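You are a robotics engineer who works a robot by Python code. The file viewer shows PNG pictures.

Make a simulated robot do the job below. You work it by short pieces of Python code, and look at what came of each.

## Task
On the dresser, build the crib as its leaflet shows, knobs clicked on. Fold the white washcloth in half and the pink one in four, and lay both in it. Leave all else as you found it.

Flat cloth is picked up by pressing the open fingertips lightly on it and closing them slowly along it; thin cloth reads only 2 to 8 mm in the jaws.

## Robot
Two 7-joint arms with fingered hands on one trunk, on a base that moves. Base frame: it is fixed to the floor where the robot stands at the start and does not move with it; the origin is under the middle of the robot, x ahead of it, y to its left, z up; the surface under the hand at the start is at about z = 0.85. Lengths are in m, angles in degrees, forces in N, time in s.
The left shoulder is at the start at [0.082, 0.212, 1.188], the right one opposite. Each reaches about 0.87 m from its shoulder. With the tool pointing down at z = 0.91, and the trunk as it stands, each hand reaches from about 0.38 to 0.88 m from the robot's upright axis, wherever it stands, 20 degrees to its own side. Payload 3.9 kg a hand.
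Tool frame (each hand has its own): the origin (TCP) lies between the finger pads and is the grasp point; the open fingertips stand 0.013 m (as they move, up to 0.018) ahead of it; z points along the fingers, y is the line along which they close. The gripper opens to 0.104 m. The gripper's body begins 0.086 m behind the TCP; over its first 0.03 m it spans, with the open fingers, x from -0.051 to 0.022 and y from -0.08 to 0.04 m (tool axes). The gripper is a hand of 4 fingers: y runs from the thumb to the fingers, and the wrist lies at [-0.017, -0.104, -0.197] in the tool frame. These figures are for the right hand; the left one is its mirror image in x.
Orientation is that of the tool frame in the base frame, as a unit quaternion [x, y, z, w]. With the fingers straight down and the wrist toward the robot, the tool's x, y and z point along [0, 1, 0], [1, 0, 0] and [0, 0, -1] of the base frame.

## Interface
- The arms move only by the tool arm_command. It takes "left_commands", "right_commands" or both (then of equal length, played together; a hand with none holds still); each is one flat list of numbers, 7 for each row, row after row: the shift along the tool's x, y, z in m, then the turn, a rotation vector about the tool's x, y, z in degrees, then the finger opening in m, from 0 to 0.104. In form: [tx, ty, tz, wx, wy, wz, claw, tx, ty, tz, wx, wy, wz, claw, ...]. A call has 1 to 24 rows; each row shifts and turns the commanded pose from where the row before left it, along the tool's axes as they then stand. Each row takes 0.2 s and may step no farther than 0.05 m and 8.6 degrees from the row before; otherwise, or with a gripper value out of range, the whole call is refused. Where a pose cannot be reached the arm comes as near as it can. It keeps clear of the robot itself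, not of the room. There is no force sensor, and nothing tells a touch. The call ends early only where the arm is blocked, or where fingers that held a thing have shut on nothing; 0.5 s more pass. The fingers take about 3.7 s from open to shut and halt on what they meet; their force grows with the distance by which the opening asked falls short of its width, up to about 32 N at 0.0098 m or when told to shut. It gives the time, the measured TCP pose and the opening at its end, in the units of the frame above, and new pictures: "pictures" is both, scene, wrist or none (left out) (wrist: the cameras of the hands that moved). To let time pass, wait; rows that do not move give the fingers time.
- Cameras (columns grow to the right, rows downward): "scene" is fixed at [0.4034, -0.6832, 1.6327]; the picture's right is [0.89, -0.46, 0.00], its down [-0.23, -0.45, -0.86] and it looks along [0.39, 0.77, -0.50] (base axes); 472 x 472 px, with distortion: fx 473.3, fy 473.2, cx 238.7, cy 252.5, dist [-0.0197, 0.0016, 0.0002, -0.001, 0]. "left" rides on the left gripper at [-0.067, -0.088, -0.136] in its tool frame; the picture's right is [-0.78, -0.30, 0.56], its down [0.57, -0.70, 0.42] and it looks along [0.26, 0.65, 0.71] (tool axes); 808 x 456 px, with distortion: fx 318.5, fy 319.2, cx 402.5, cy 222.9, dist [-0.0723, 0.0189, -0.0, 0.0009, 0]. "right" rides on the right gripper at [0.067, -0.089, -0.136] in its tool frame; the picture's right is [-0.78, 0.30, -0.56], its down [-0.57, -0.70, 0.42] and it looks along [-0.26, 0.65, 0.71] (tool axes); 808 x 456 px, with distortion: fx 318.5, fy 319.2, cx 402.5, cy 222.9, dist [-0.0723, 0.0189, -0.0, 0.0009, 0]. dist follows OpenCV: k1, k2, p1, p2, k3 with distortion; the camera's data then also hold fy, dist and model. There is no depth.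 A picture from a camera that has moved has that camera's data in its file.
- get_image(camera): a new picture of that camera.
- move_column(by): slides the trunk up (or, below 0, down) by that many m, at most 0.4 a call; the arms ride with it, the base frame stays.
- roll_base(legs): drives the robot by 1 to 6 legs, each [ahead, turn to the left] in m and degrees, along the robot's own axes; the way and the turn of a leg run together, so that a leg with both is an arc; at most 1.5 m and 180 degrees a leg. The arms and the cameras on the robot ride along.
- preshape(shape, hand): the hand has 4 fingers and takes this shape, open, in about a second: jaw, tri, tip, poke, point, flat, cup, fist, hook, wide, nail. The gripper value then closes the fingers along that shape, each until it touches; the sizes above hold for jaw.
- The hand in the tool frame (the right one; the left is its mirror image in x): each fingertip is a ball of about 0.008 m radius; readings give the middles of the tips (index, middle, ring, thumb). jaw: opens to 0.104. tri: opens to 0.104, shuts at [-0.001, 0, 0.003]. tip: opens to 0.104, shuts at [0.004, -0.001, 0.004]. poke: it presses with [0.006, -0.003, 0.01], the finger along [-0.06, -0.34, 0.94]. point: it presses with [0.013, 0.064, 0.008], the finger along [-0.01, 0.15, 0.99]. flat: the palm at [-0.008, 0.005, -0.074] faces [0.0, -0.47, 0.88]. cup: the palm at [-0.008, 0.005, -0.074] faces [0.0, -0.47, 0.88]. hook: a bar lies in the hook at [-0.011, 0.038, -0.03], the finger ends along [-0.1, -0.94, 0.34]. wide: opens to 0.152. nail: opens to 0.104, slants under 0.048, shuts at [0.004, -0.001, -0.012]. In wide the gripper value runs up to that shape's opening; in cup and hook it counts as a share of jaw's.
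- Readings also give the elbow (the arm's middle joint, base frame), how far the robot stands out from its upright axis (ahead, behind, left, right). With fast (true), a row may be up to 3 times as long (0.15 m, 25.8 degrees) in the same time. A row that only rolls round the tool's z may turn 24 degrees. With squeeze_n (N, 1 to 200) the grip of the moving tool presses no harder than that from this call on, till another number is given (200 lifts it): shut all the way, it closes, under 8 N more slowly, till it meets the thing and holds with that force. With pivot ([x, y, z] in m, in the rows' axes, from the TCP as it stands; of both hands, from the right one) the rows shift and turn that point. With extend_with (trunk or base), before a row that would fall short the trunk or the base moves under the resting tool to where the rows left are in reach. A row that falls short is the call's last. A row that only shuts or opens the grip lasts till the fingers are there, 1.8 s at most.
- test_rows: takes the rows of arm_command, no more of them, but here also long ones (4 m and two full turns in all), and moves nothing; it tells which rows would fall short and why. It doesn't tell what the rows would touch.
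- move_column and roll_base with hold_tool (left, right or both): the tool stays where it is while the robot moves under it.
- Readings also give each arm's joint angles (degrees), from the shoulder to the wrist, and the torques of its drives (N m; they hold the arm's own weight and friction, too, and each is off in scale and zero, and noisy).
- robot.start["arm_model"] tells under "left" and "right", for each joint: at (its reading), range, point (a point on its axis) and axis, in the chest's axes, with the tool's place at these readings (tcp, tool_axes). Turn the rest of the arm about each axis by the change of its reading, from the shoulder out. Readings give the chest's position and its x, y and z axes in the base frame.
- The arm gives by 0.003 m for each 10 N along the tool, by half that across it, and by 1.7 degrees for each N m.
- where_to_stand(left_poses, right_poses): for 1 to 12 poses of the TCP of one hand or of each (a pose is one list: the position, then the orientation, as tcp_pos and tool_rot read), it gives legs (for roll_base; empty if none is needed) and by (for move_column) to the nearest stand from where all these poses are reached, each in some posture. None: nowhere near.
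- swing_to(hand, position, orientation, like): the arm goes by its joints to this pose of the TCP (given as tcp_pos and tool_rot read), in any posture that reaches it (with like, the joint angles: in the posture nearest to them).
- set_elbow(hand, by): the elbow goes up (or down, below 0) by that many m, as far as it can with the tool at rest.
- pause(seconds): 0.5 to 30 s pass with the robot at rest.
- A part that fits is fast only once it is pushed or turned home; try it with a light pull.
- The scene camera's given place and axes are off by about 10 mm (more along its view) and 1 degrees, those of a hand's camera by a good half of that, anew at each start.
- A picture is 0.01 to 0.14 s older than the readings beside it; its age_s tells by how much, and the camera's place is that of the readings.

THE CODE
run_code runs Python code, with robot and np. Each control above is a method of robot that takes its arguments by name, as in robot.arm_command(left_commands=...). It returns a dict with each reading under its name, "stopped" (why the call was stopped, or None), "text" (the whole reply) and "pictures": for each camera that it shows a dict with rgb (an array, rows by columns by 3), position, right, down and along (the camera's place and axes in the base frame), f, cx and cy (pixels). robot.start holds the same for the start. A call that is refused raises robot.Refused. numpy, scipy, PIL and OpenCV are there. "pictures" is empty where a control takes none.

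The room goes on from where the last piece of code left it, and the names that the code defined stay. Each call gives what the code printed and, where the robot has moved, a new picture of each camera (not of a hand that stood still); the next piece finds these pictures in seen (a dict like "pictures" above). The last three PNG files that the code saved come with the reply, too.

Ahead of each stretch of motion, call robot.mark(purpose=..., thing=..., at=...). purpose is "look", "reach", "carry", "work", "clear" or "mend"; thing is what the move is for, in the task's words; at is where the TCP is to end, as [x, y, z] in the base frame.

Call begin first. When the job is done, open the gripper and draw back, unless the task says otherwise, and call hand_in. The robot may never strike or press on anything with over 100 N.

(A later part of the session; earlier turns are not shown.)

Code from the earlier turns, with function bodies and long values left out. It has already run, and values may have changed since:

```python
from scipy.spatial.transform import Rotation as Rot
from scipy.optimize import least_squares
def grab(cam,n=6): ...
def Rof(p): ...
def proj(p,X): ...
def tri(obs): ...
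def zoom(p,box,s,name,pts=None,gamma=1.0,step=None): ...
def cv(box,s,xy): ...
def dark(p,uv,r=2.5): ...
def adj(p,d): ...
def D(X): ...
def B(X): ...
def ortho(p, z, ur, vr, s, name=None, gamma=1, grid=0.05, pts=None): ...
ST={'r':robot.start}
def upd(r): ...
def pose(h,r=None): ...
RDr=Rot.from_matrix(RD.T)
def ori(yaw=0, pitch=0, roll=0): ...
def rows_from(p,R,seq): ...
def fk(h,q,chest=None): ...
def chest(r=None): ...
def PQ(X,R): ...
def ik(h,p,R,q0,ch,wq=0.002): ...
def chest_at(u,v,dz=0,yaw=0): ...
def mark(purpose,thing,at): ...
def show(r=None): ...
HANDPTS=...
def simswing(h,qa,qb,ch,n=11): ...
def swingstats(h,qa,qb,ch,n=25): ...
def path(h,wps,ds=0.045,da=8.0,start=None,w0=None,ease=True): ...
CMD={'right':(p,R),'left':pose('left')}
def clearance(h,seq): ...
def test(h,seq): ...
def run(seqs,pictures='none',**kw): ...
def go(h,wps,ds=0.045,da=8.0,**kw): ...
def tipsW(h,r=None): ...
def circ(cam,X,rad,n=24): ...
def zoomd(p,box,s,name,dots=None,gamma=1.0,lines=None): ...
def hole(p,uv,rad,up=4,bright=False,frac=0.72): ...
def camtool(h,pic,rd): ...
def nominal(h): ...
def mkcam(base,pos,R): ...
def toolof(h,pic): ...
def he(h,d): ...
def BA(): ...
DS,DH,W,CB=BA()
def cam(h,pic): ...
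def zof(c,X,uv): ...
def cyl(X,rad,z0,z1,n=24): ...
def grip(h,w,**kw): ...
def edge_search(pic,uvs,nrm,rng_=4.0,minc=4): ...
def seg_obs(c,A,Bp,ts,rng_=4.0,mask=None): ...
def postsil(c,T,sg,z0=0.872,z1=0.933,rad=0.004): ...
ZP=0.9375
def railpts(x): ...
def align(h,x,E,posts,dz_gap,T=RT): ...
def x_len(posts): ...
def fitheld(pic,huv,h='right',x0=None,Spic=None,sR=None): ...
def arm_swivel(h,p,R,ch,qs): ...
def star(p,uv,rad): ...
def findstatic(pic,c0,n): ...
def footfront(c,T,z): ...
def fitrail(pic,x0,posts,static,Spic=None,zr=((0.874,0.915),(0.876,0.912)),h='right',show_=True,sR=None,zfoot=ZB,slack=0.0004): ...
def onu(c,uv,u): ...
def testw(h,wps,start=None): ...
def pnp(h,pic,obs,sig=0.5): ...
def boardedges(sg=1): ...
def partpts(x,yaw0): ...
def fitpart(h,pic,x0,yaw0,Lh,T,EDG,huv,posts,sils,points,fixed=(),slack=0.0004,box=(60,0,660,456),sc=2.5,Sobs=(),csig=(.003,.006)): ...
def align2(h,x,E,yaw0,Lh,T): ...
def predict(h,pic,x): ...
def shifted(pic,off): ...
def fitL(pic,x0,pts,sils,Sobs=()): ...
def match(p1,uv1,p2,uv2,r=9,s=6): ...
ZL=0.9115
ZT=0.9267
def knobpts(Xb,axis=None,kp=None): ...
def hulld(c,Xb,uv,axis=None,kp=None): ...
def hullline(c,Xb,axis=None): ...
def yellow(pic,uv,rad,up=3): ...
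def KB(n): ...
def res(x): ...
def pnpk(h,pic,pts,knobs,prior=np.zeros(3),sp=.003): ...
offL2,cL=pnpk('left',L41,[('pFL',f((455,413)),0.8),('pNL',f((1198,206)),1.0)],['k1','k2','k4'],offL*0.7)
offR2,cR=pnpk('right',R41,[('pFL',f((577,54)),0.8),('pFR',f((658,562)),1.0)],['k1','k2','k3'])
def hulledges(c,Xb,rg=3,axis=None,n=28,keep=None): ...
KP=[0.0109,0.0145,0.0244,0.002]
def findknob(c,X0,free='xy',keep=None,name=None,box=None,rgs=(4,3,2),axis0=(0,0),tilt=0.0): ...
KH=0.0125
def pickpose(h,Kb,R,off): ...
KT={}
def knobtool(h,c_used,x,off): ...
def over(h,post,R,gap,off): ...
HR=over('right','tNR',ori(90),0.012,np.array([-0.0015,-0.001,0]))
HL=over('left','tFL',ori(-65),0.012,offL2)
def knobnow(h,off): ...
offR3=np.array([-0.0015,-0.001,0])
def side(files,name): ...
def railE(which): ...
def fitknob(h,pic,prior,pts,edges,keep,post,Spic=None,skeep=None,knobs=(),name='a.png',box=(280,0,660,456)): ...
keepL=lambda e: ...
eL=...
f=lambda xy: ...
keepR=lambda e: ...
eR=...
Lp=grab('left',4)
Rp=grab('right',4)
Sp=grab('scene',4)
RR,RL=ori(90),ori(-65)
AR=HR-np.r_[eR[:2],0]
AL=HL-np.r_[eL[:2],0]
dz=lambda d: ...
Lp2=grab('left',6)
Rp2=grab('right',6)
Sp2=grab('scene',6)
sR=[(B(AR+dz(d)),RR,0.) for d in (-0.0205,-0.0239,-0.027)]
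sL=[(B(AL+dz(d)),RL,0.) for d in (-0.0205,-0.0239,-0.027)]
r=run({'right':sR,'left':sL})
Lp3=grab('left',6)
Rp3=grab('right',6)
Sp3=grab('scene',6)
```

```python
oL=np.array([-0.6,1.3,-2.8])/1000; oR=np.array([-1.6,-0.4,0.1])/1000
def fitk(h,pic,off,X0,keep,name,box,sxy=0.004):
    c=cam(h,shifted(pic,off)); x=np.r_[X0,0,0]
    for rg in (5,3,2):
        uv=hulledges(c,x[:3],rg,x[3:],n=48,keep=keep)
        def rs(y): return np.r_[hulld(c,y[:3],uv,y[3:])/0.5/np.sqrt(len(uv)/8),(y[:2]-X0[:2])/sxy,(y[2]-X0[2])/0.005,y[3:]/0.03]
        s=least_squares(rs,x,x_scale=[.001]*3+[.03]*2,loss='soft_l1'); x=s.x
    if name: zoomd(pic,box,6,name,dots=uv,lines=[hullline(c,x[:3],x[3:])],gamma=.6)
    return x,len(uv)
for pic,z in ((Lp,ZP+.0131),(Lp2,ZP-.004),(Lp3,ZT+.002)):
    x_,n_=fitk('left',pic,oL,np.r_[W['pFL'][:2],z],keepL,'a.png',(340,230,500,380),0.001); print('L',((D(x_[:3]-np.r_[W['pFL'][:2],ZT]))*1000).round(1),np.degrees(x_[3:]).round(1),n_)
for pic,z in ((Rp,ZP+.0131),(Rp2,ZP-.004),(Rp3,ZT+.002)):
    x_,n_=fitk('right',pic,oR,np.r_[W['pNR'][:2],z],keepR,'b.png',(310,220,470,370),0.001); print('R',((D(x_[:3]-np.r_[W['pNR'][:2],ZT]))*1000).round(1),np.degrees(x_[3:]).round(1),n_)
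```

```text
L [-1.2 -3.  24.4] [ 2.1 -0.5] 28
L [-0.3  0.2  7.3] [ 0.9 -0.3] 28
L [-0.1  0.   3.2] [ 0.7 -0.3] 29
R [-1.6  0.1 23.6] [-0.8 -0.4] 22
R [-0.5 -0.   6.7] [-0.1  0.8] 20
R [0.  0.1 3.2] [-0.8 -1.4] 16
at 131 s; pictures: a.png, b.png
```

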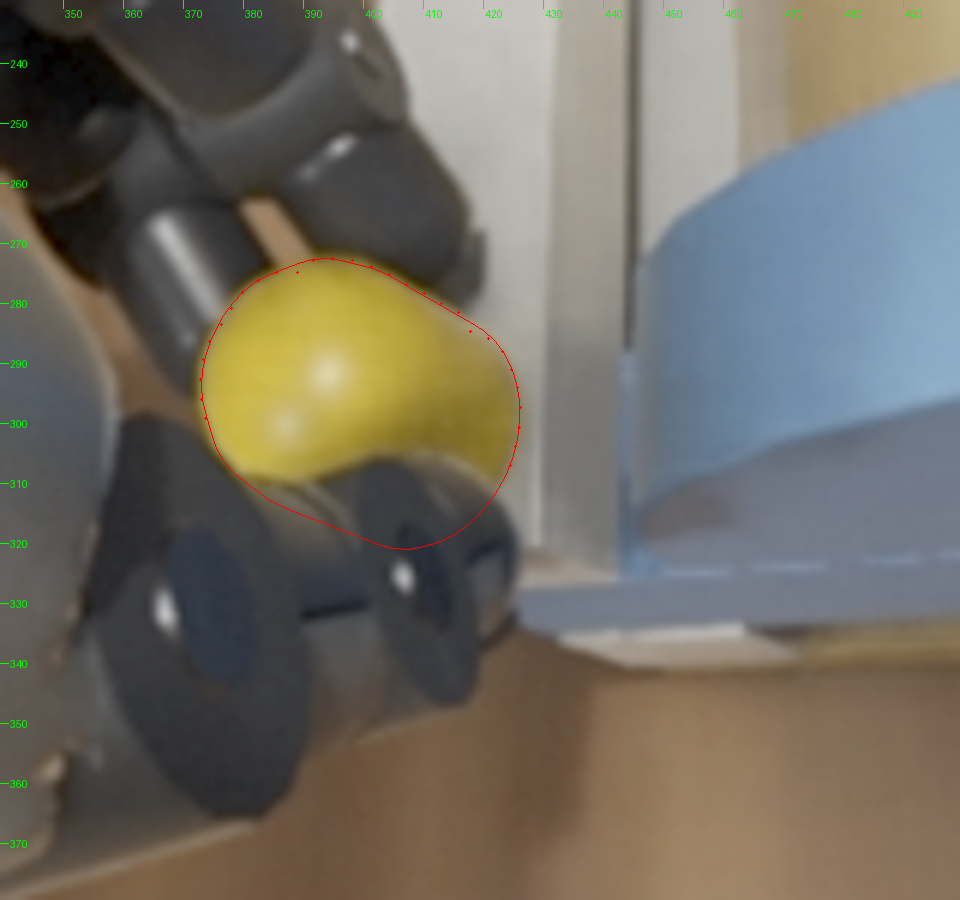

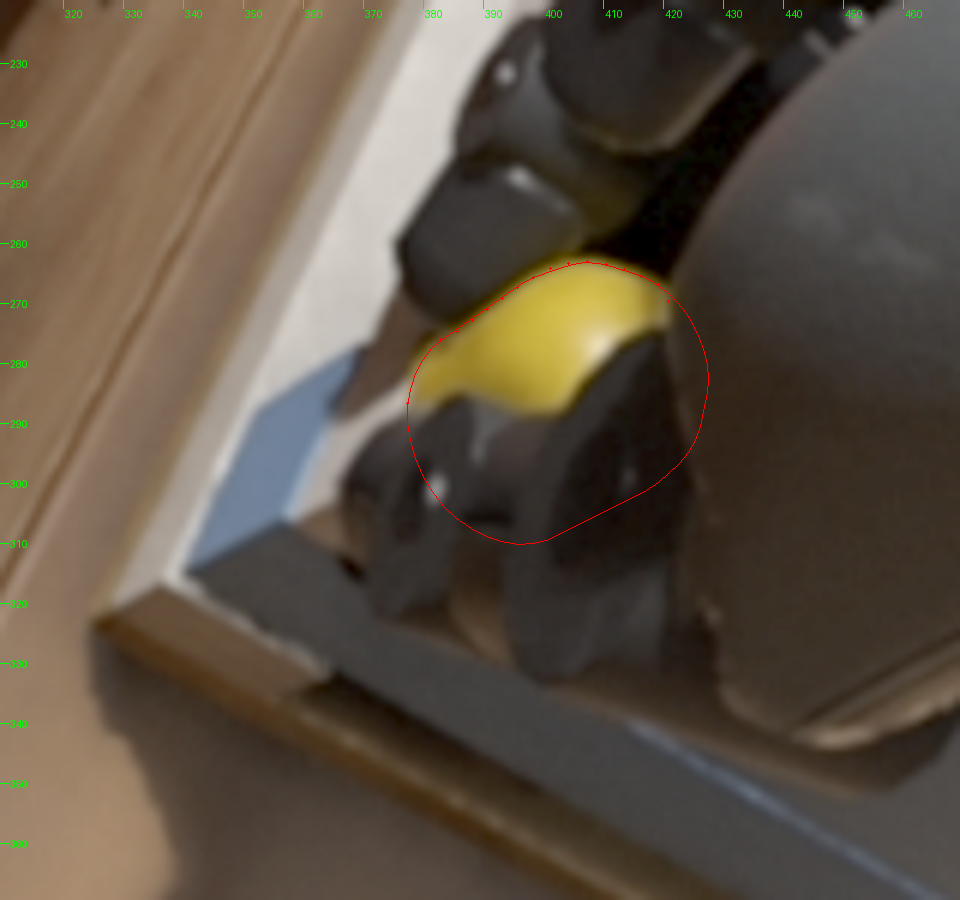

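```python
mark('work','click the far left knob on',AL+dz(-0.033))
sL=[(B(AL+dz(d)),RL,0.) for d in (-0.027,-0.029,-0.031,-0.033)]
r=run({'left':sL},squeeze_n=28)
print(r['left_joint torques']); print(r['left_fingertips'])
Lp4=grab('left',6)
x_,n_=fitk('left',Lp4,oL,np.r_[W['pFL'][:2],ZT+.002],keepL,'a.png',(340,230,500,380),0.001); print('L',((D(x_[:3]-np.r_[W['pFL'][:2],ZT]))*1000).round(1),np.degrees(x_[3:]).round(1),n_)
```

```text
left at [0.6726 0.0835 0.9455] err mm [-1.3 -1.1  8.9] deg [-0.27 -0.61  0.05] w 0.0153 q [46.4, 59.4, -44.9, 114.6, 80.0, -61.0, -8.6] elb [0.39 0.42 1.1 ] t 132.1
[11.39, 8.01, 4.48, 1.66, -0.51, -0.55, -0.23]
[[-0.0085, 0.0145, 0.0028], [0.0107, 0.0147, 0.002], [0.0293, -0.0038, -0.0643], [-0.0002, -0.014, 0.0025]]
L [-0.2 -0.5  2.1] [-0.  -0.3] 27
at 132 s; pictures: scene, a.png
```

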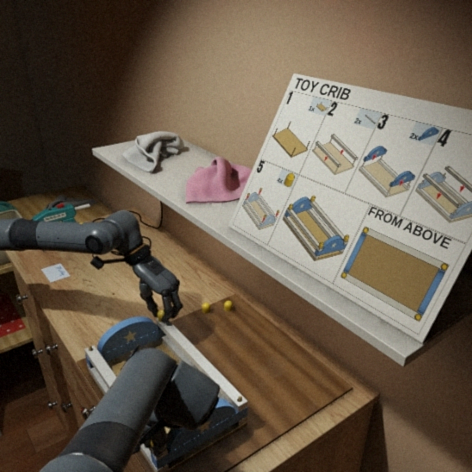

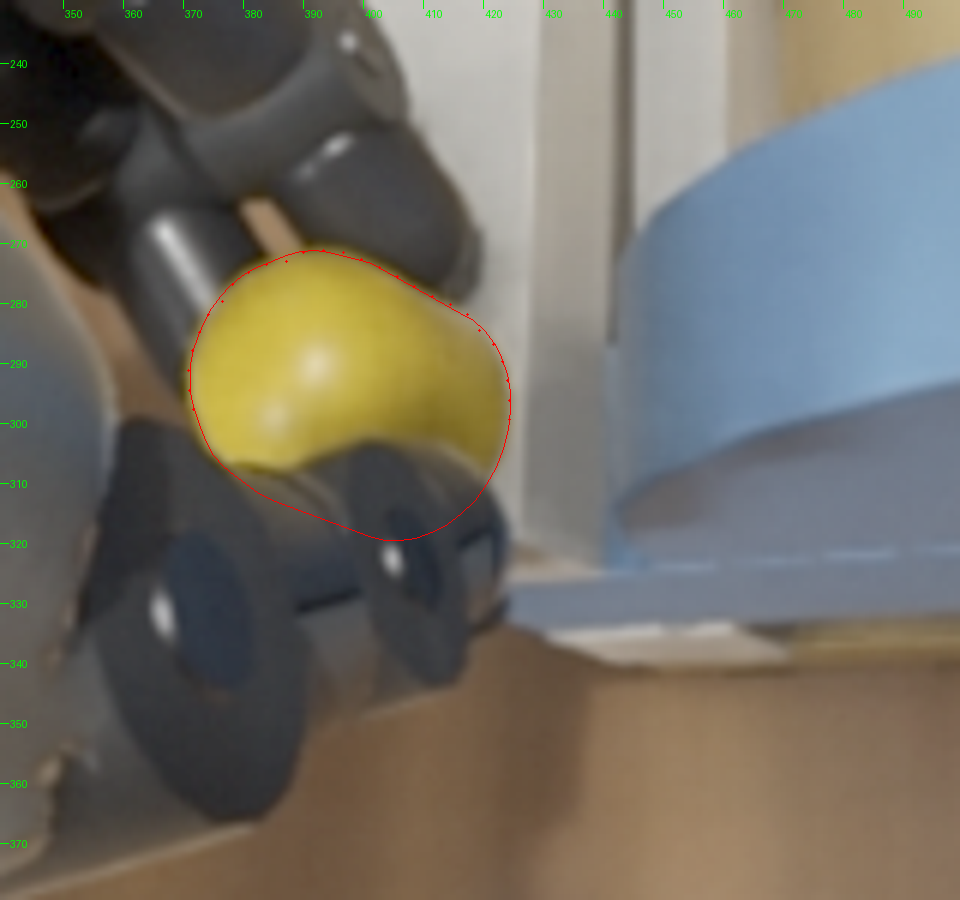

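```python
FE=railE('F'); NE=railE('N')
def relfit(h,pic,off,post,z0,keep,edges,name,box,pts=()):
    c0=cam(h,shifted(pic,off)); x=np.zeros(11); P0=np.r_[W[post][:2],z0]
    def st(x): return adj(c0,x[:6]),P0+x[6:9],x[9:11]
    for rg in (4,3,2):
        c,K,a=st(x)
        eo=[(E_[:2],seg_obs(c,E_[0],E_[1],np.linspace(E_[2],E_[3],8),rg)) for E_ in edges]; eo=[e for e in eo if e[1]]
        kv=hulledges(c,K,rg,a,48,keep)
        def rs(x):
            c,K,a=st(x); r=[(proj(c,W[n] if isinstance(n,str) else n)[0]-uv)/sg for n,uv,sg in pts]
            for (A,Bp),ob in eo:
                X=A+np.outer([o[0] for o in ob],Bp-A); uv=proj(c,X)
                r.append(np.array([(u-o[1])@o[2] for u,o in zip(uv,ob)])/0.4/np.sqrt(max(len(ob)/3,1)))
            r.append(hulld(c,K,kv,a)/(0.4*np.sqrt(len(kv)/6)))
            return np.concatenate(r+[x[:3]/.0015,x[3:6]/.004,x[6:8]/.0003,[x[8]/.005],x[9:]/.02])
        s=least_squares(rs,x,x_scale=[.001]*9+[.03]*2,loss='soft_l1'); x=s.x
    c,K,a=st(x); print(h,'cost',round(s.cost,1),'cam',(D(x[:3])*1000).round(1),'knob over rail mm',(D(K-np.r_[W[post][:2],ZT])*1000).round(2),np.degrees(a).round(1))
    if name: zoomd(pic,box,5,name,dots=[o[1] for E_,ob in eo for o in ob]+list(kv),lines=[hullline(c,K,a)]+[proj(c,np.linspace(E_[0],E_[1],30)) for E_ in edges],gamma=.6)
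lo=lambda P,z:(np.r_[P[0][:2],z],np.r_[P[1][:2],z])
eFL=[(*FE['near'],0.0,0.1),(*FE['near'],0.1,0.6),(*FE['far'],0.2,0.7),(*lo(FE['near'],ZL),0.02,0.3)]
for pic,z in ((Lp2,.007),(Lp3,.003),(Lp4,.002)):
    relfit('left',pic,oL,'pFL',ZT+z,keepL,eFL,'a.png',(340,170,520,380))
```

```text
left cost 14.5 cam [ 0.5 -0.5 -1.7] knob over rail mm [-0.04  0.02  6.14] [ 0.7 -0.3]
left cost 4.6 cam [ 0.2  0.  -0.3] knob over rail mm [-0.03 -0.    2.75] [ 0.5 -0.2]
left cost 4.2 cam [ 0.2  0.3 -0.5] knob over rail mm [-0.02 -0.01  1.46] [ 0.3 -0.2]
at 132 s; pictures: a.png
```

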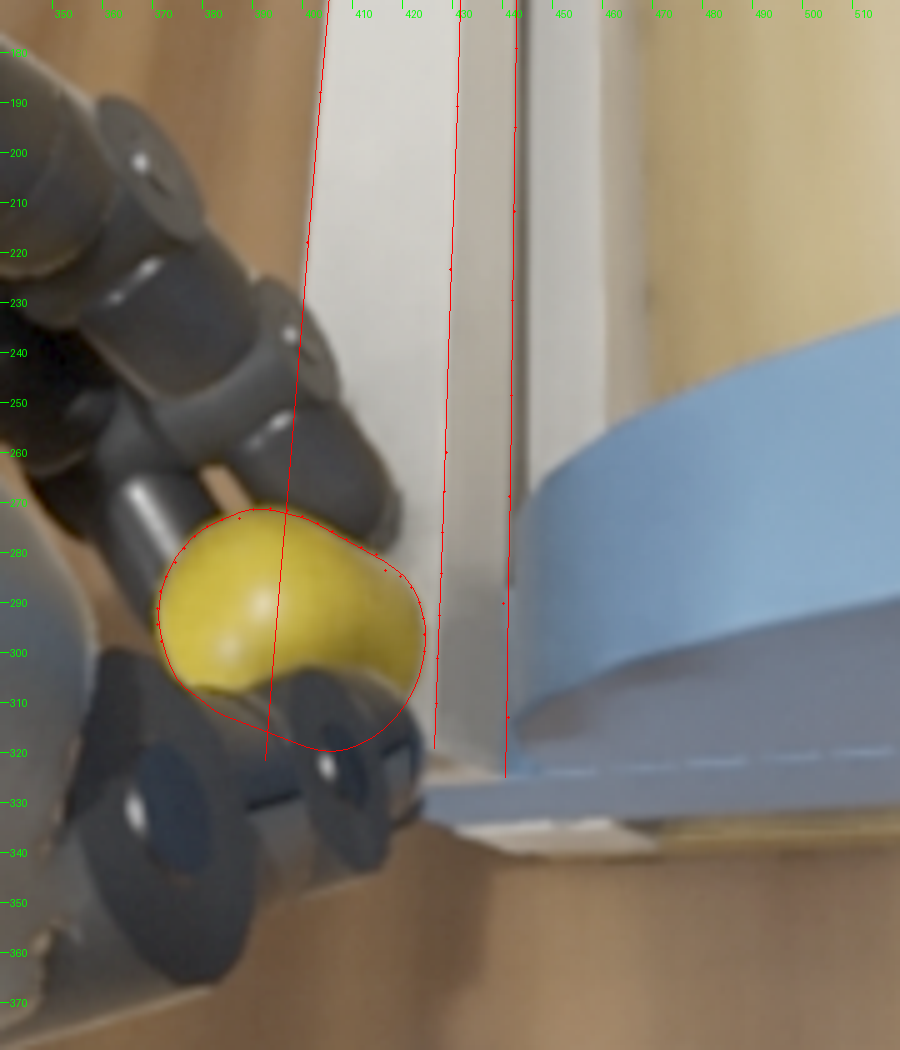

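```python
sL=[(B(AL+dz(d)),RL,0.) for d in (-0.0355,-0.038)]
r=run({'left':sL})
print(r['left_joint torques']); print(r['left_fingertips'])
Lp5=grab('left',6)
relfit('left',Lp5,oL,'pFL',ZT+.001,keepL,eFL,'a.png',(340,170,520,380))
```

```text
left at [0.6727 0.0824 0.943 ] err mm [-1.2 -2.2 11.4] deg [-0.48 -0.76  0.16] w 0.0153 q [46.0, 59.2, -45.0, 114.5, 79.6, -60.5, -8.6] elb [0.38 0.42 1.1 ] t 132.8
[9.51, 7.15, 2.69, 1.1, -0.46, -1.1, -0.3]
[[-0.0084, 0.0132, 0.0014], [0.0109, 0.0138, 0.0017], [0.0293, -0.0038, -0.0643], [-0.001, -0.0139, 0.002]]
left cost 8.0 cam [ 0.3  0.3 -0.9] knob over rail mm [-0.01 -0.01  1.68] [ 0.1 -0.1]
at 133 s; pictures: scene, a.png
```

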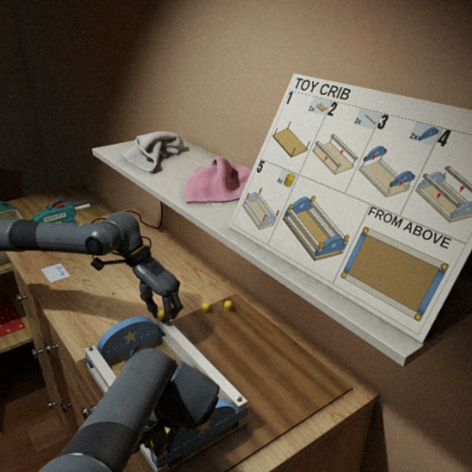

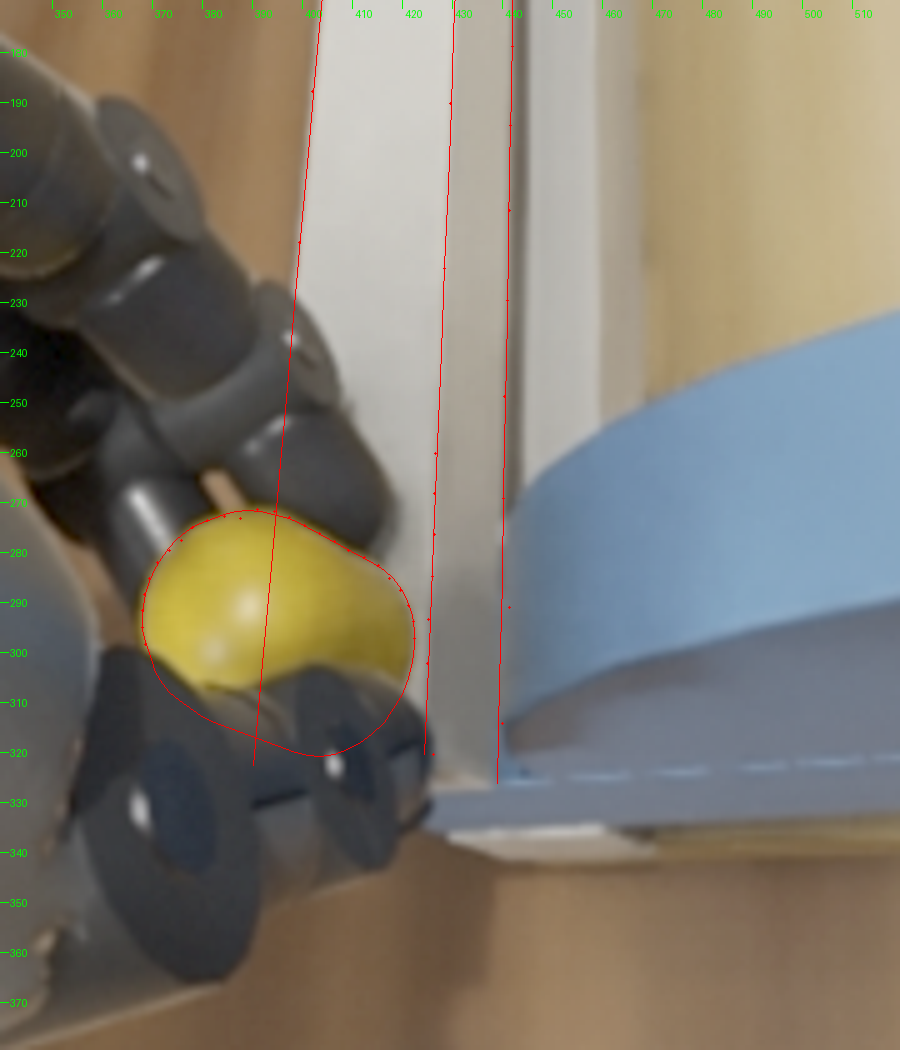

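```python
mark('work','light pull on the far left knob',AL+dz(-0.021))
r=run({'left':[(B(AL+dz(d)),RL,0.) for d in (-0.032,-0.027)]})
print(r['left_joint torques'])
r=run({'left':[(B(AL+dz(d)),RL,0.) for d in (-0.027,-0.0245,-0.0225,-0.021)]},squeeze_n=2.5)
print(r['left_joint torques']); print(r['left_fingertips'])
Lp6=grab('left',6); Sp6=grab('scene',6)
relfit('left',Lp6,oL,'pFL',ZT+.002,keepL,eFL,'a.png',(340,170,520,380))
zoom(Sp6,(70,280,270,472),5,'c.png',gamma=.7)
```

```text
left at [0.6728 0.0823 0.9435] err mm [-1.1 -2.3  0.9] deg [-0.2  -0.26  0.05] w 0.015 q [46.3, 59.3, -44.8, 114.6, 80.1, -61.2, -8.4] elb [0.39 0.42 1.1 ] t 133.4
[20.29, 10.14, 12.8, 3.84, -0.64, 0.02, -0.06]
left at [0.6728 0.0835 0.9488] err mm [-1.1 -1.1  0.2] deg [ 0.01 -0.11  0.05] w 0.0174 q [46.9, 59.4, -44.6, 114.6, 80.6, -62.0, -8.3] elb [0.39 0.42 1.11] t 134.7
[22.04, 9.31, 14.29, 3.5, -0.94, 0.61, -0.09]
[[-0.0078, 0.0161, 0.0045], [0.011, 0.0165, 0.0033], [0.0295, -0.0052, -0.0632], [0.001, -0.0159, 0.003]]
left cost 3.3 cam [ 0.1  0.3 -0.6] knob over rail mm [-0.06 -0.01  1.47] [ 0.5 -0.1]
at 135 s; pictures: scene, left, a.png, c.png
```

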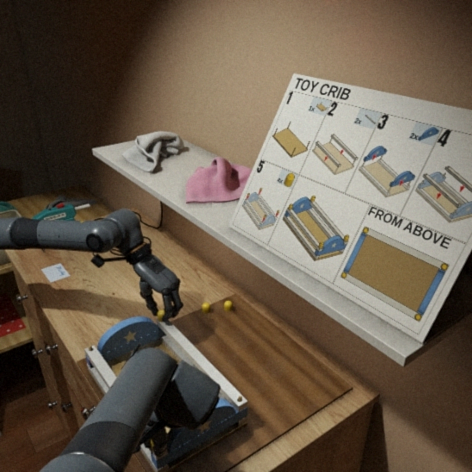

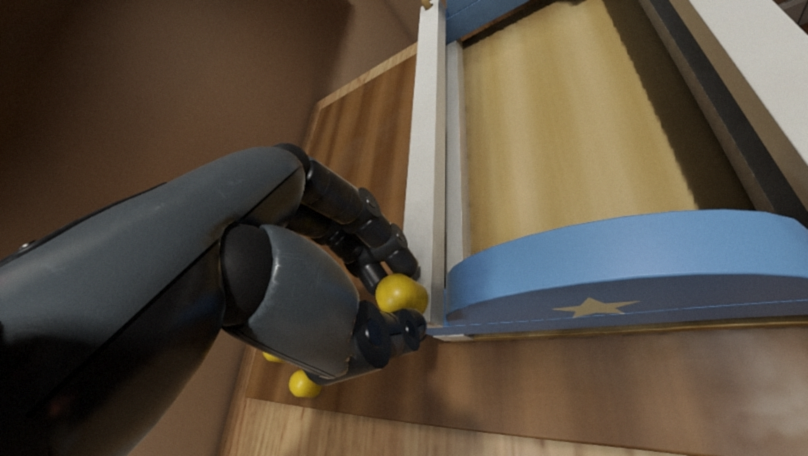

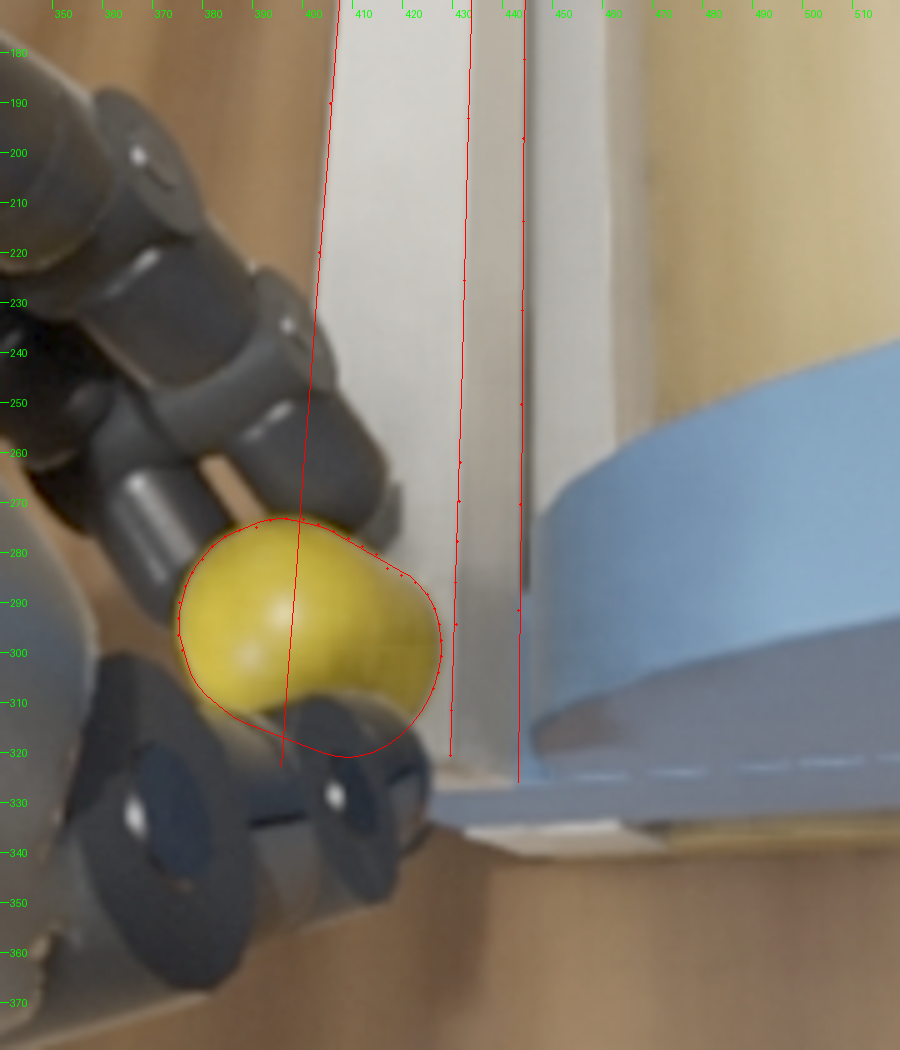

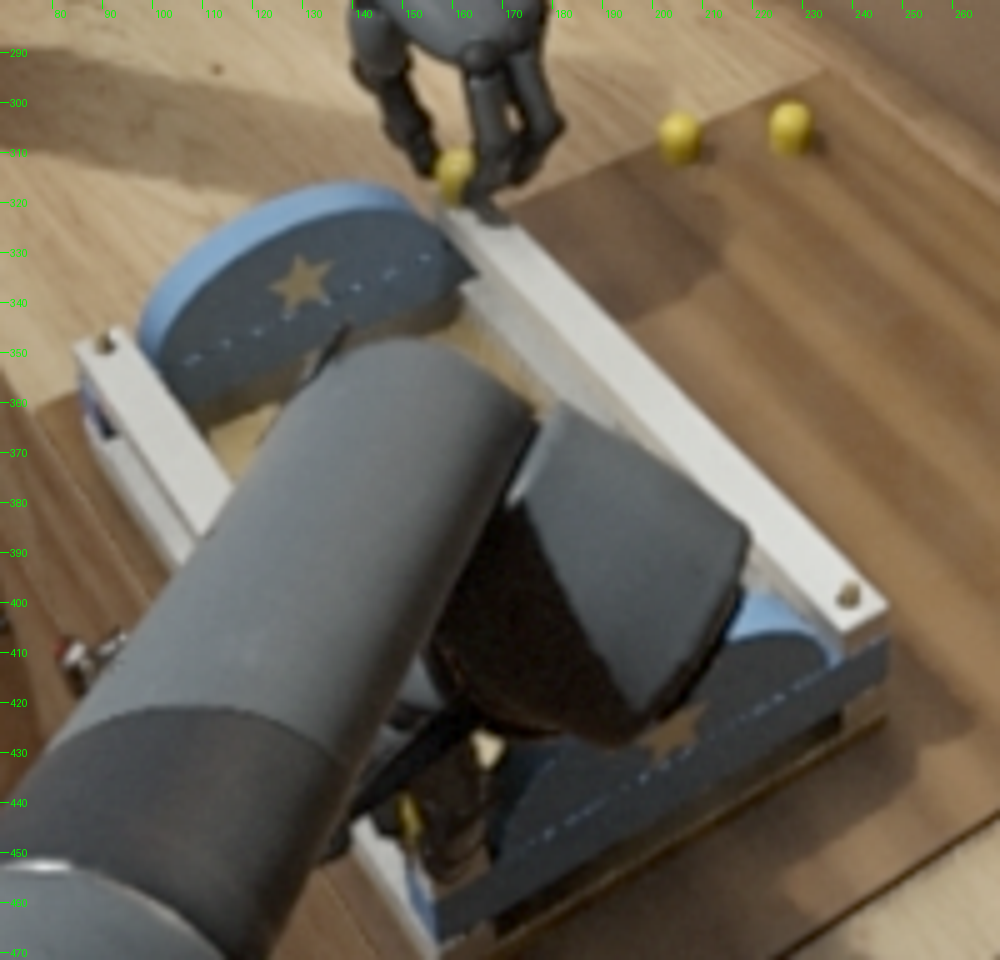

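```python
for k in ('k1','k2','k3','k4'): print(k,D(W[k]).round(4),D(KB(k)).round(4))
print(KP)
R3=ori(-10)
P3=pickpose('left',KB('k3'),R3,offL2); print(P3)
wpL=[(AL+dz(-0.012),RL,0.03),(AL+dz(0.008),RL,0.034),(np.array([0.735,0.098,0.963]),ori(-45),0.034),(np.array([0.82,0.10,0.928]),ori(-20),0.034),(P3+dz(0.03),R3,0.034)]
sL=path('left',wpL,0.035); print(len(sL),test('left',sL),clearance('left',sL))
GR=np.array([0.4955,-0.2242,0.9482])
print(D(CMD['right'][0]))
```

```text
k1 [0.7448 0.1299 0.8682] [0.7448 0.1299 0.8567]
k2 [0.8251 0.13   0.8684] [0.8251 0.13   0.8567]
k3 [0.8771 0.1013 0.8688] [0.8771 0.1013 0.8567]
k4 [ 0.7436 -0.2707  0.8677] [ 0.7436 -0.2707  0.8567]
[0.0109, 0.0145, 0.0244, 0.002]
[0.87612772 0.09746789 0.87661246]
9 every row is in reach 0.003
[ 0.4930496  -0.22369346  0.93891973]
at 135 s; pictures: scene
```

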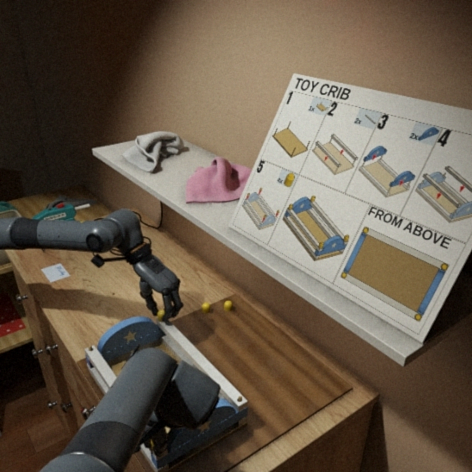

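```python
def clearance(h,seq):
    c=9
    for p,R,w in seq:
        hp=D(R.apply(HANDPTS*([1,1,1] if h=='right' else [-1,1,1]))+p); wr=D(R.apply([-0.017 if h=='right' else 0.017,-0.104,-0.197])+p)
        for X,rad in [(x,0.0) for x in hp]+[(wr,0.055)]:
            c=min(c,np.hypot(max(0.718-X[0],0),max(X[2]-1.221,1.2-X[2],0))-rad, np.hypot(max(0.74-X[0],0),max(X[2]-1.2,1.185-X[2],0))-rad)
    return round(c,3)
wpL=[(AL+np.array([0.034,0.016,-0.014]),RL,0.038),(np.array([0.76,0.108,0.93]),ori(-45),0.036),(np.array([0.83,0.10,0.91]),ori(-22),0.034),(P3+dz(0.028),R3,0.034)]
sL=[(B(AL+dz(-0.019)),RL,0.038)]
sL+=path('left',wpL,0.035,start=sL[0][:2],w0=0.038); print(len(sL),test('left',sL),clearance('left',sL))
print([D(s[0]).round(3).tolist() for s in sL])
```

```text
9 every row is in reach 0.007
[[0.674, 0.085, 0.951], [0.706, 0.1, 0.956], [0.728, 0.105, 0.95], [0.748, 0.108, 0.937], [0.769, 0.107, 0.927], [0.792, 0.105, 0.919], [0.817, 0.101, 0.913], [0.845, 0.099, 0.908], [0.876, 0.097, 0.905]]
at 135 s; pictures: scene
```

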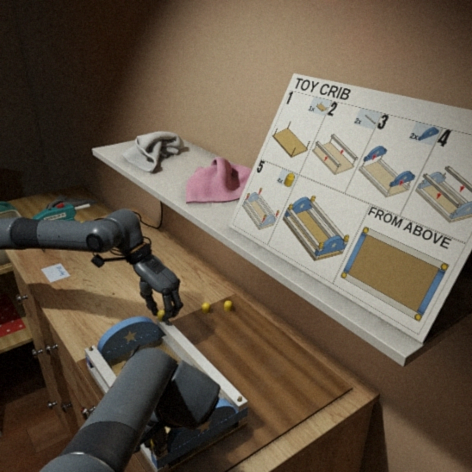

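```python
def tiltu(R,a,b=0): return RDr*Rot.from_euler('x',b,degrees=True)*Rot.from_euler('y',-a,degrees=True)*RDr.inv()*R
wpL=[(AL+np.array([0.034,0.016,-0.015]),tiltu(RL,7),0.038),(np.array([0.76,0.108,0.925]),tiltu(ori(-45),10),0.036),(np.array([0.83,0.10,0.907]),tiltu(ori(-22),5),0.034),(P3+dz(0.027),R3,0.034)]
sL=[(B(AL+dz(-0.019)),RL,0.038)]
sL+=path('left',wpL,0.035,start=sL[0][:2],w0=0.038); print(len(sL),test('left',sL),[clearance('left',[s]) for s in sL])
print([D(s[0]).round(3).tolist() for s in sL])
```

```text
10 every row is in reach [np.float64(0.035), np.float64(0.027), np.float64(0.029), np.float64(0.04), np.float64(0.051), np.float64(0.047), np.float64(0.041), np.float64(0.037), np.float64(0.033), np.float64(0.029)]
[[0.674, 0.085, 0.951], [0.703, 0.099, 0.955], [0.725, 0.105, 0.95], [0.742, 0.108, 0.936], [0.761, 0.108, 0.925], [0.781, 0.106, 0.918], [0.802, 0.103, 0.912], [0.825, 0.1, 0.908], [0.85, 0.099, 0.905], [0.876, 0.097, 0.904]]
at 135 s; pictures: scene
```

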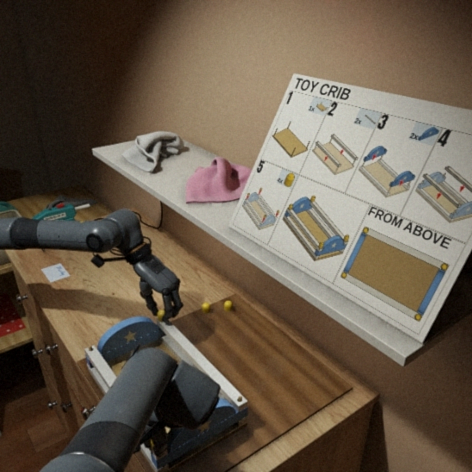

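```python
mark('reach','next knob',P3+dz(0.027))
r=run({'left':[(CMD['left'][0],RL,0.038)],'right':[(CMD['right'][0]+dz(0.0),RR,0.028)]})
sL=path('left',wpL,0.035)
sR=path('right',[(GR,RR,0.028)],0.004)
r=run({'left':sL,'right':sR})
Lp7=grab('left',6); Rp7=grab('right',6); Sp7=grab('scene',6)
zoom(Lp7,(0,0,808,456),1.5,'b.png',gamma=.7); zoom(Sp7,(70,280,270,472),5,'c.png',gamma=.7)
x_,n_=fitk('right',Rp7,oR,np.r_[W['pNR'][:2],ZT+.003],keepR,'a.png',(310,220,470,370),0.001); print('R',((D(x_[:3]-np.r_[W['pNR'][:2],ZT]))*1000).round(1),np.degrees(x_[3:]).round(1),n_)
```

```text
left at [0.6732 0.0838 0.9492] err mm [-0.7 -0.8  0.6] deg [ 0.01 -0.11  0.05] w 0.0366 q [46.9, 59.5, -44.5, 114.7, 80.7, -62.0, -8.3] elb [0.39 0.42 1.11] t 136.4
right at [ 0.4925 -0.2234  0.9427] err mm [-0.5  0.3  3.8] deg [ 0.34 -0.03 -0.25] w 0.0333 q [52.0, 106.9, -59.1, 139.6, 129.1, -48.0, -59.2] elb [ 0.24 -0.51  1.27] t 136.4
left at [0.8756 0.0964 0.9034] err mm [-0.6 -1.1 -0.2] deg [ 0.   -0.    0.04] w 0.0342 q [59.2, 30.7, -51.0, 68.1, 42.2, -61.0, 36.1] elb [0.46 0.29 1.08] t 139.4
right at [ 0.495  -0.2244  0.9484] err mm [-0.5 -0.2  0.2] deg [ 0.12  0.1  -0.14] w 0.0297 q [52.6, 107.0, -58.5, 139.2, 129.6, -49.1, -58.8] elb [ 0.24 -0.51  1.27] t 139.4
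R [-0.1 -0.5  3.6] [-0.5 -1.1] 25
at 139 s; pictures: scene, right, left, b.png, c.png, a.png
```

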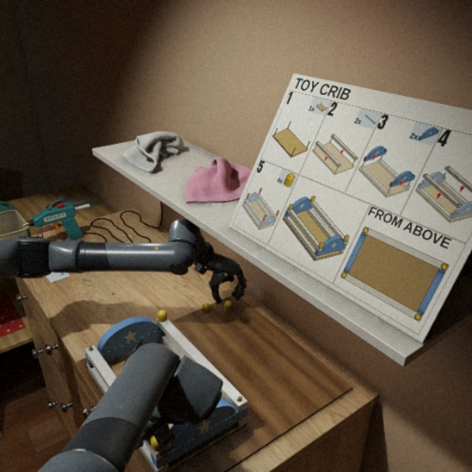

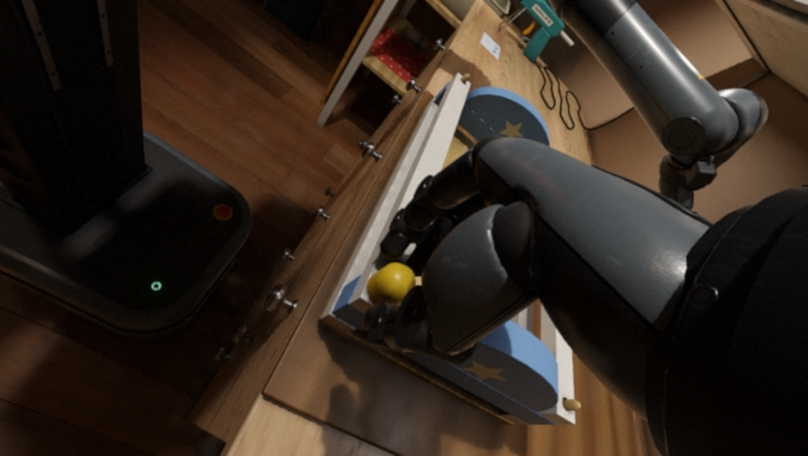

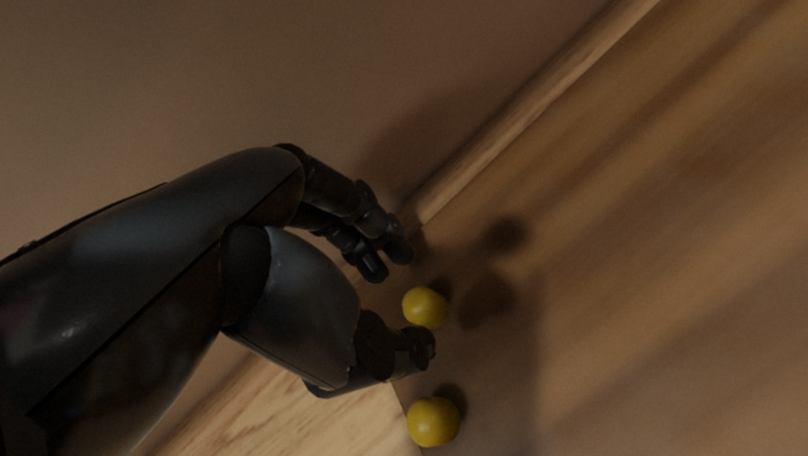

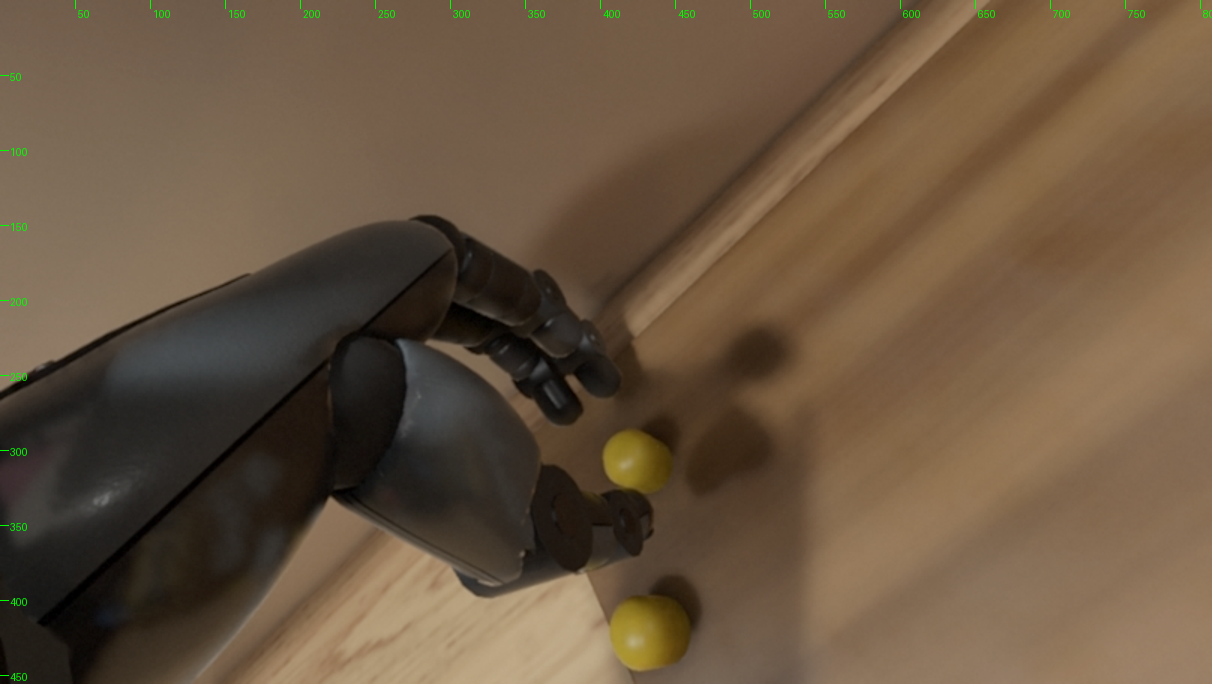

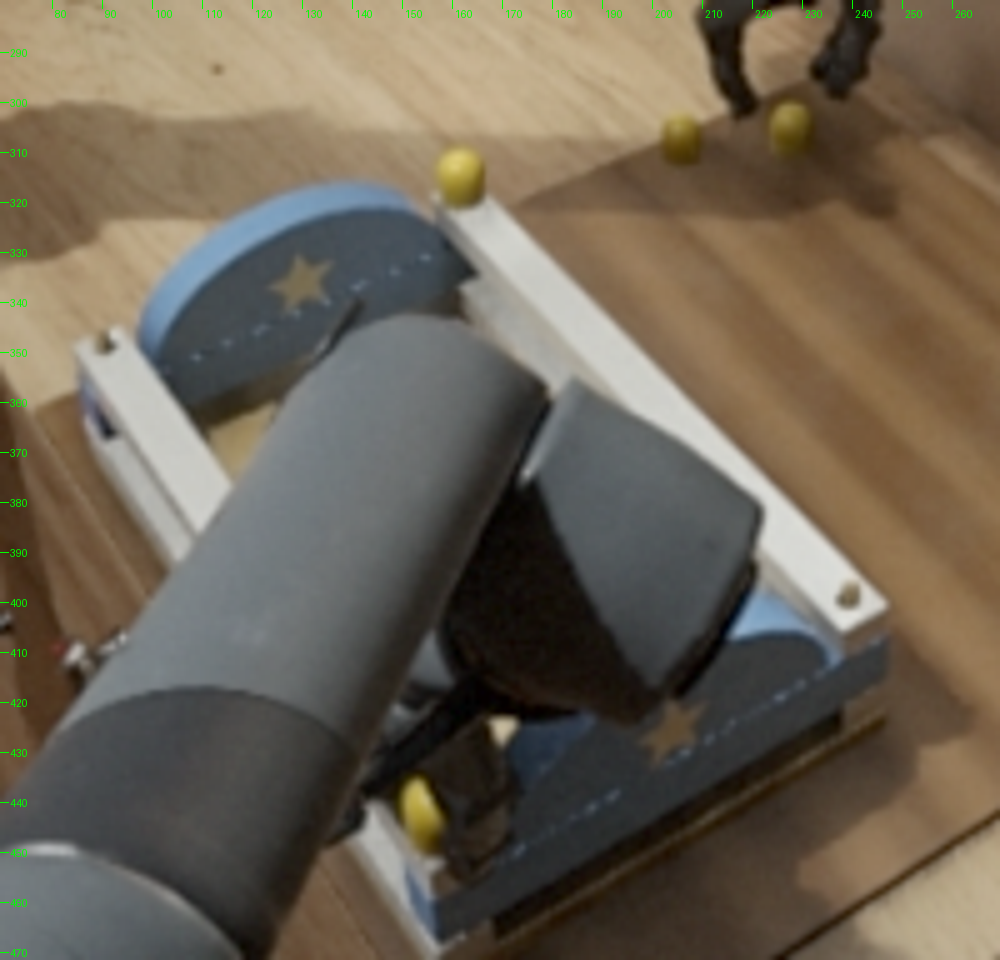

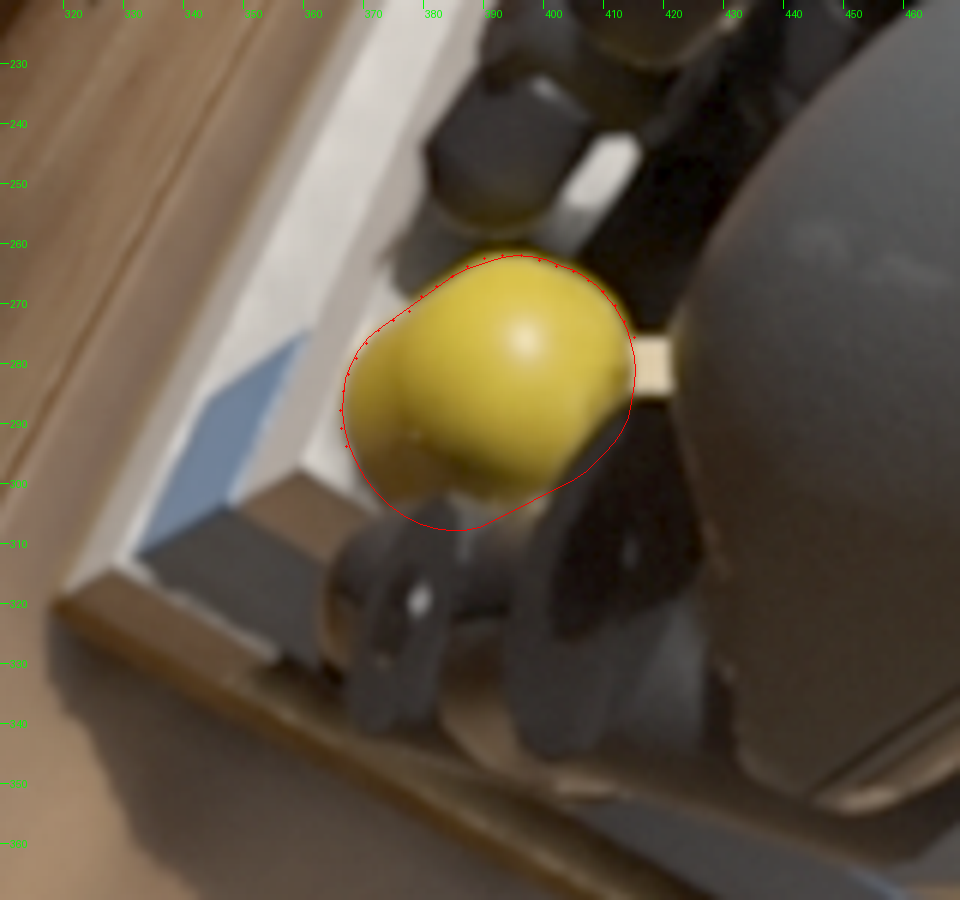

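```python
eNR=[(*NE['near'],0.55,0.85),(*NE['near'],0.85,0.99),(*lo(NE['near'],ZL),0.6,0.98),(*NE['R'],0.05,0.35)]
relfit('right',Rp7,oR,'pNR',ZT+.003,keepR,eNR,'b.png',(300,170,480,380))
mark('work','click the near right knob on',GR+dz(-0.0095))
r=grip('right',0.0,squeeze_n=28); print(r['right_fingertips'],r['right_joint torques'])
r=run({'right':[(B(GR+dz(d)),RR,0.) for d in (-0.0035,-0.0065,-0.0095)]})
print(r['right_fingertips'],r['right_joint torques'])
Rp8=grab('right',6)
relfit('right',Rp8,oR,'pNR',ZT+.002,keepR,eNR,'a.png',(300,170,480,380))
cL=cam('left',shifted(Lp7,offL2))
x3=findknob(cL,KB('k3'),name='c.png',box=(350,260,500,456)); x2=findknob(cL,KB('k2'))
```

```text
right cost 9.8 cam [ 0.3 -0.  -0.3] knob over rail mm [ 0.15 -0.12  2.99] [-0.1 -0.3]
right at [ 0.495  -0.2246  0.9486] err mm [-0.5 -0.4  0.4] deg [ 0.12  0.1  -0.14] w 0.0135 q [52.6, 107.0, -58.5, 139.2, 129.7, -49.1, -58.8] elb [ 0.24 -0.51  1.27] t 140.9
[[0.0083, 0.0149, 0.004], [-0.0112, 0.0133, 0.0037], [-0.0299, -0.006, -0.0602], [0.0007, -0.0153, 0.0019]] [8.8, 7.87, 7.57, -0.93, -0.31, 0.47, 0.13]
right at [ 0.4951 -0.2239  0.9454] err mm [-0.4  0.3  6.7] deg [ 0.22 -0.13 -0.25] w 0.0138 q [52.1, 106.6, -58.7, 139.2, 129.0, -48.5, -58.9] elb [ 0.24 -0.51  1.27] t 141.9
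[[0.0081, 0.0145, 0.0031], [-0.0112, 0.0133, 0.0037], [-0.0302, -0.0051, -0.064], [0.0007, -0.0153, 0.0019]] [3.92, 6.78, 3.61, 0.05, -0.72, -0.02, -0.07]
right cost 8.1 cam [ 0.4 -0.4 -0.1] knob over rail mm [ 0.   -0.01  1.71] [ 0.1 -0.3]
knob [0.8787 0.1016 0.8567] tilt [-0. -0.] n 35 rms 0.33
knob [0.8264 0.1298 0.8567] tilt [-0. -0.] n 35 rms 0.53
at 142 s; pictures: scene, right, b.png, a.png, c.png
```

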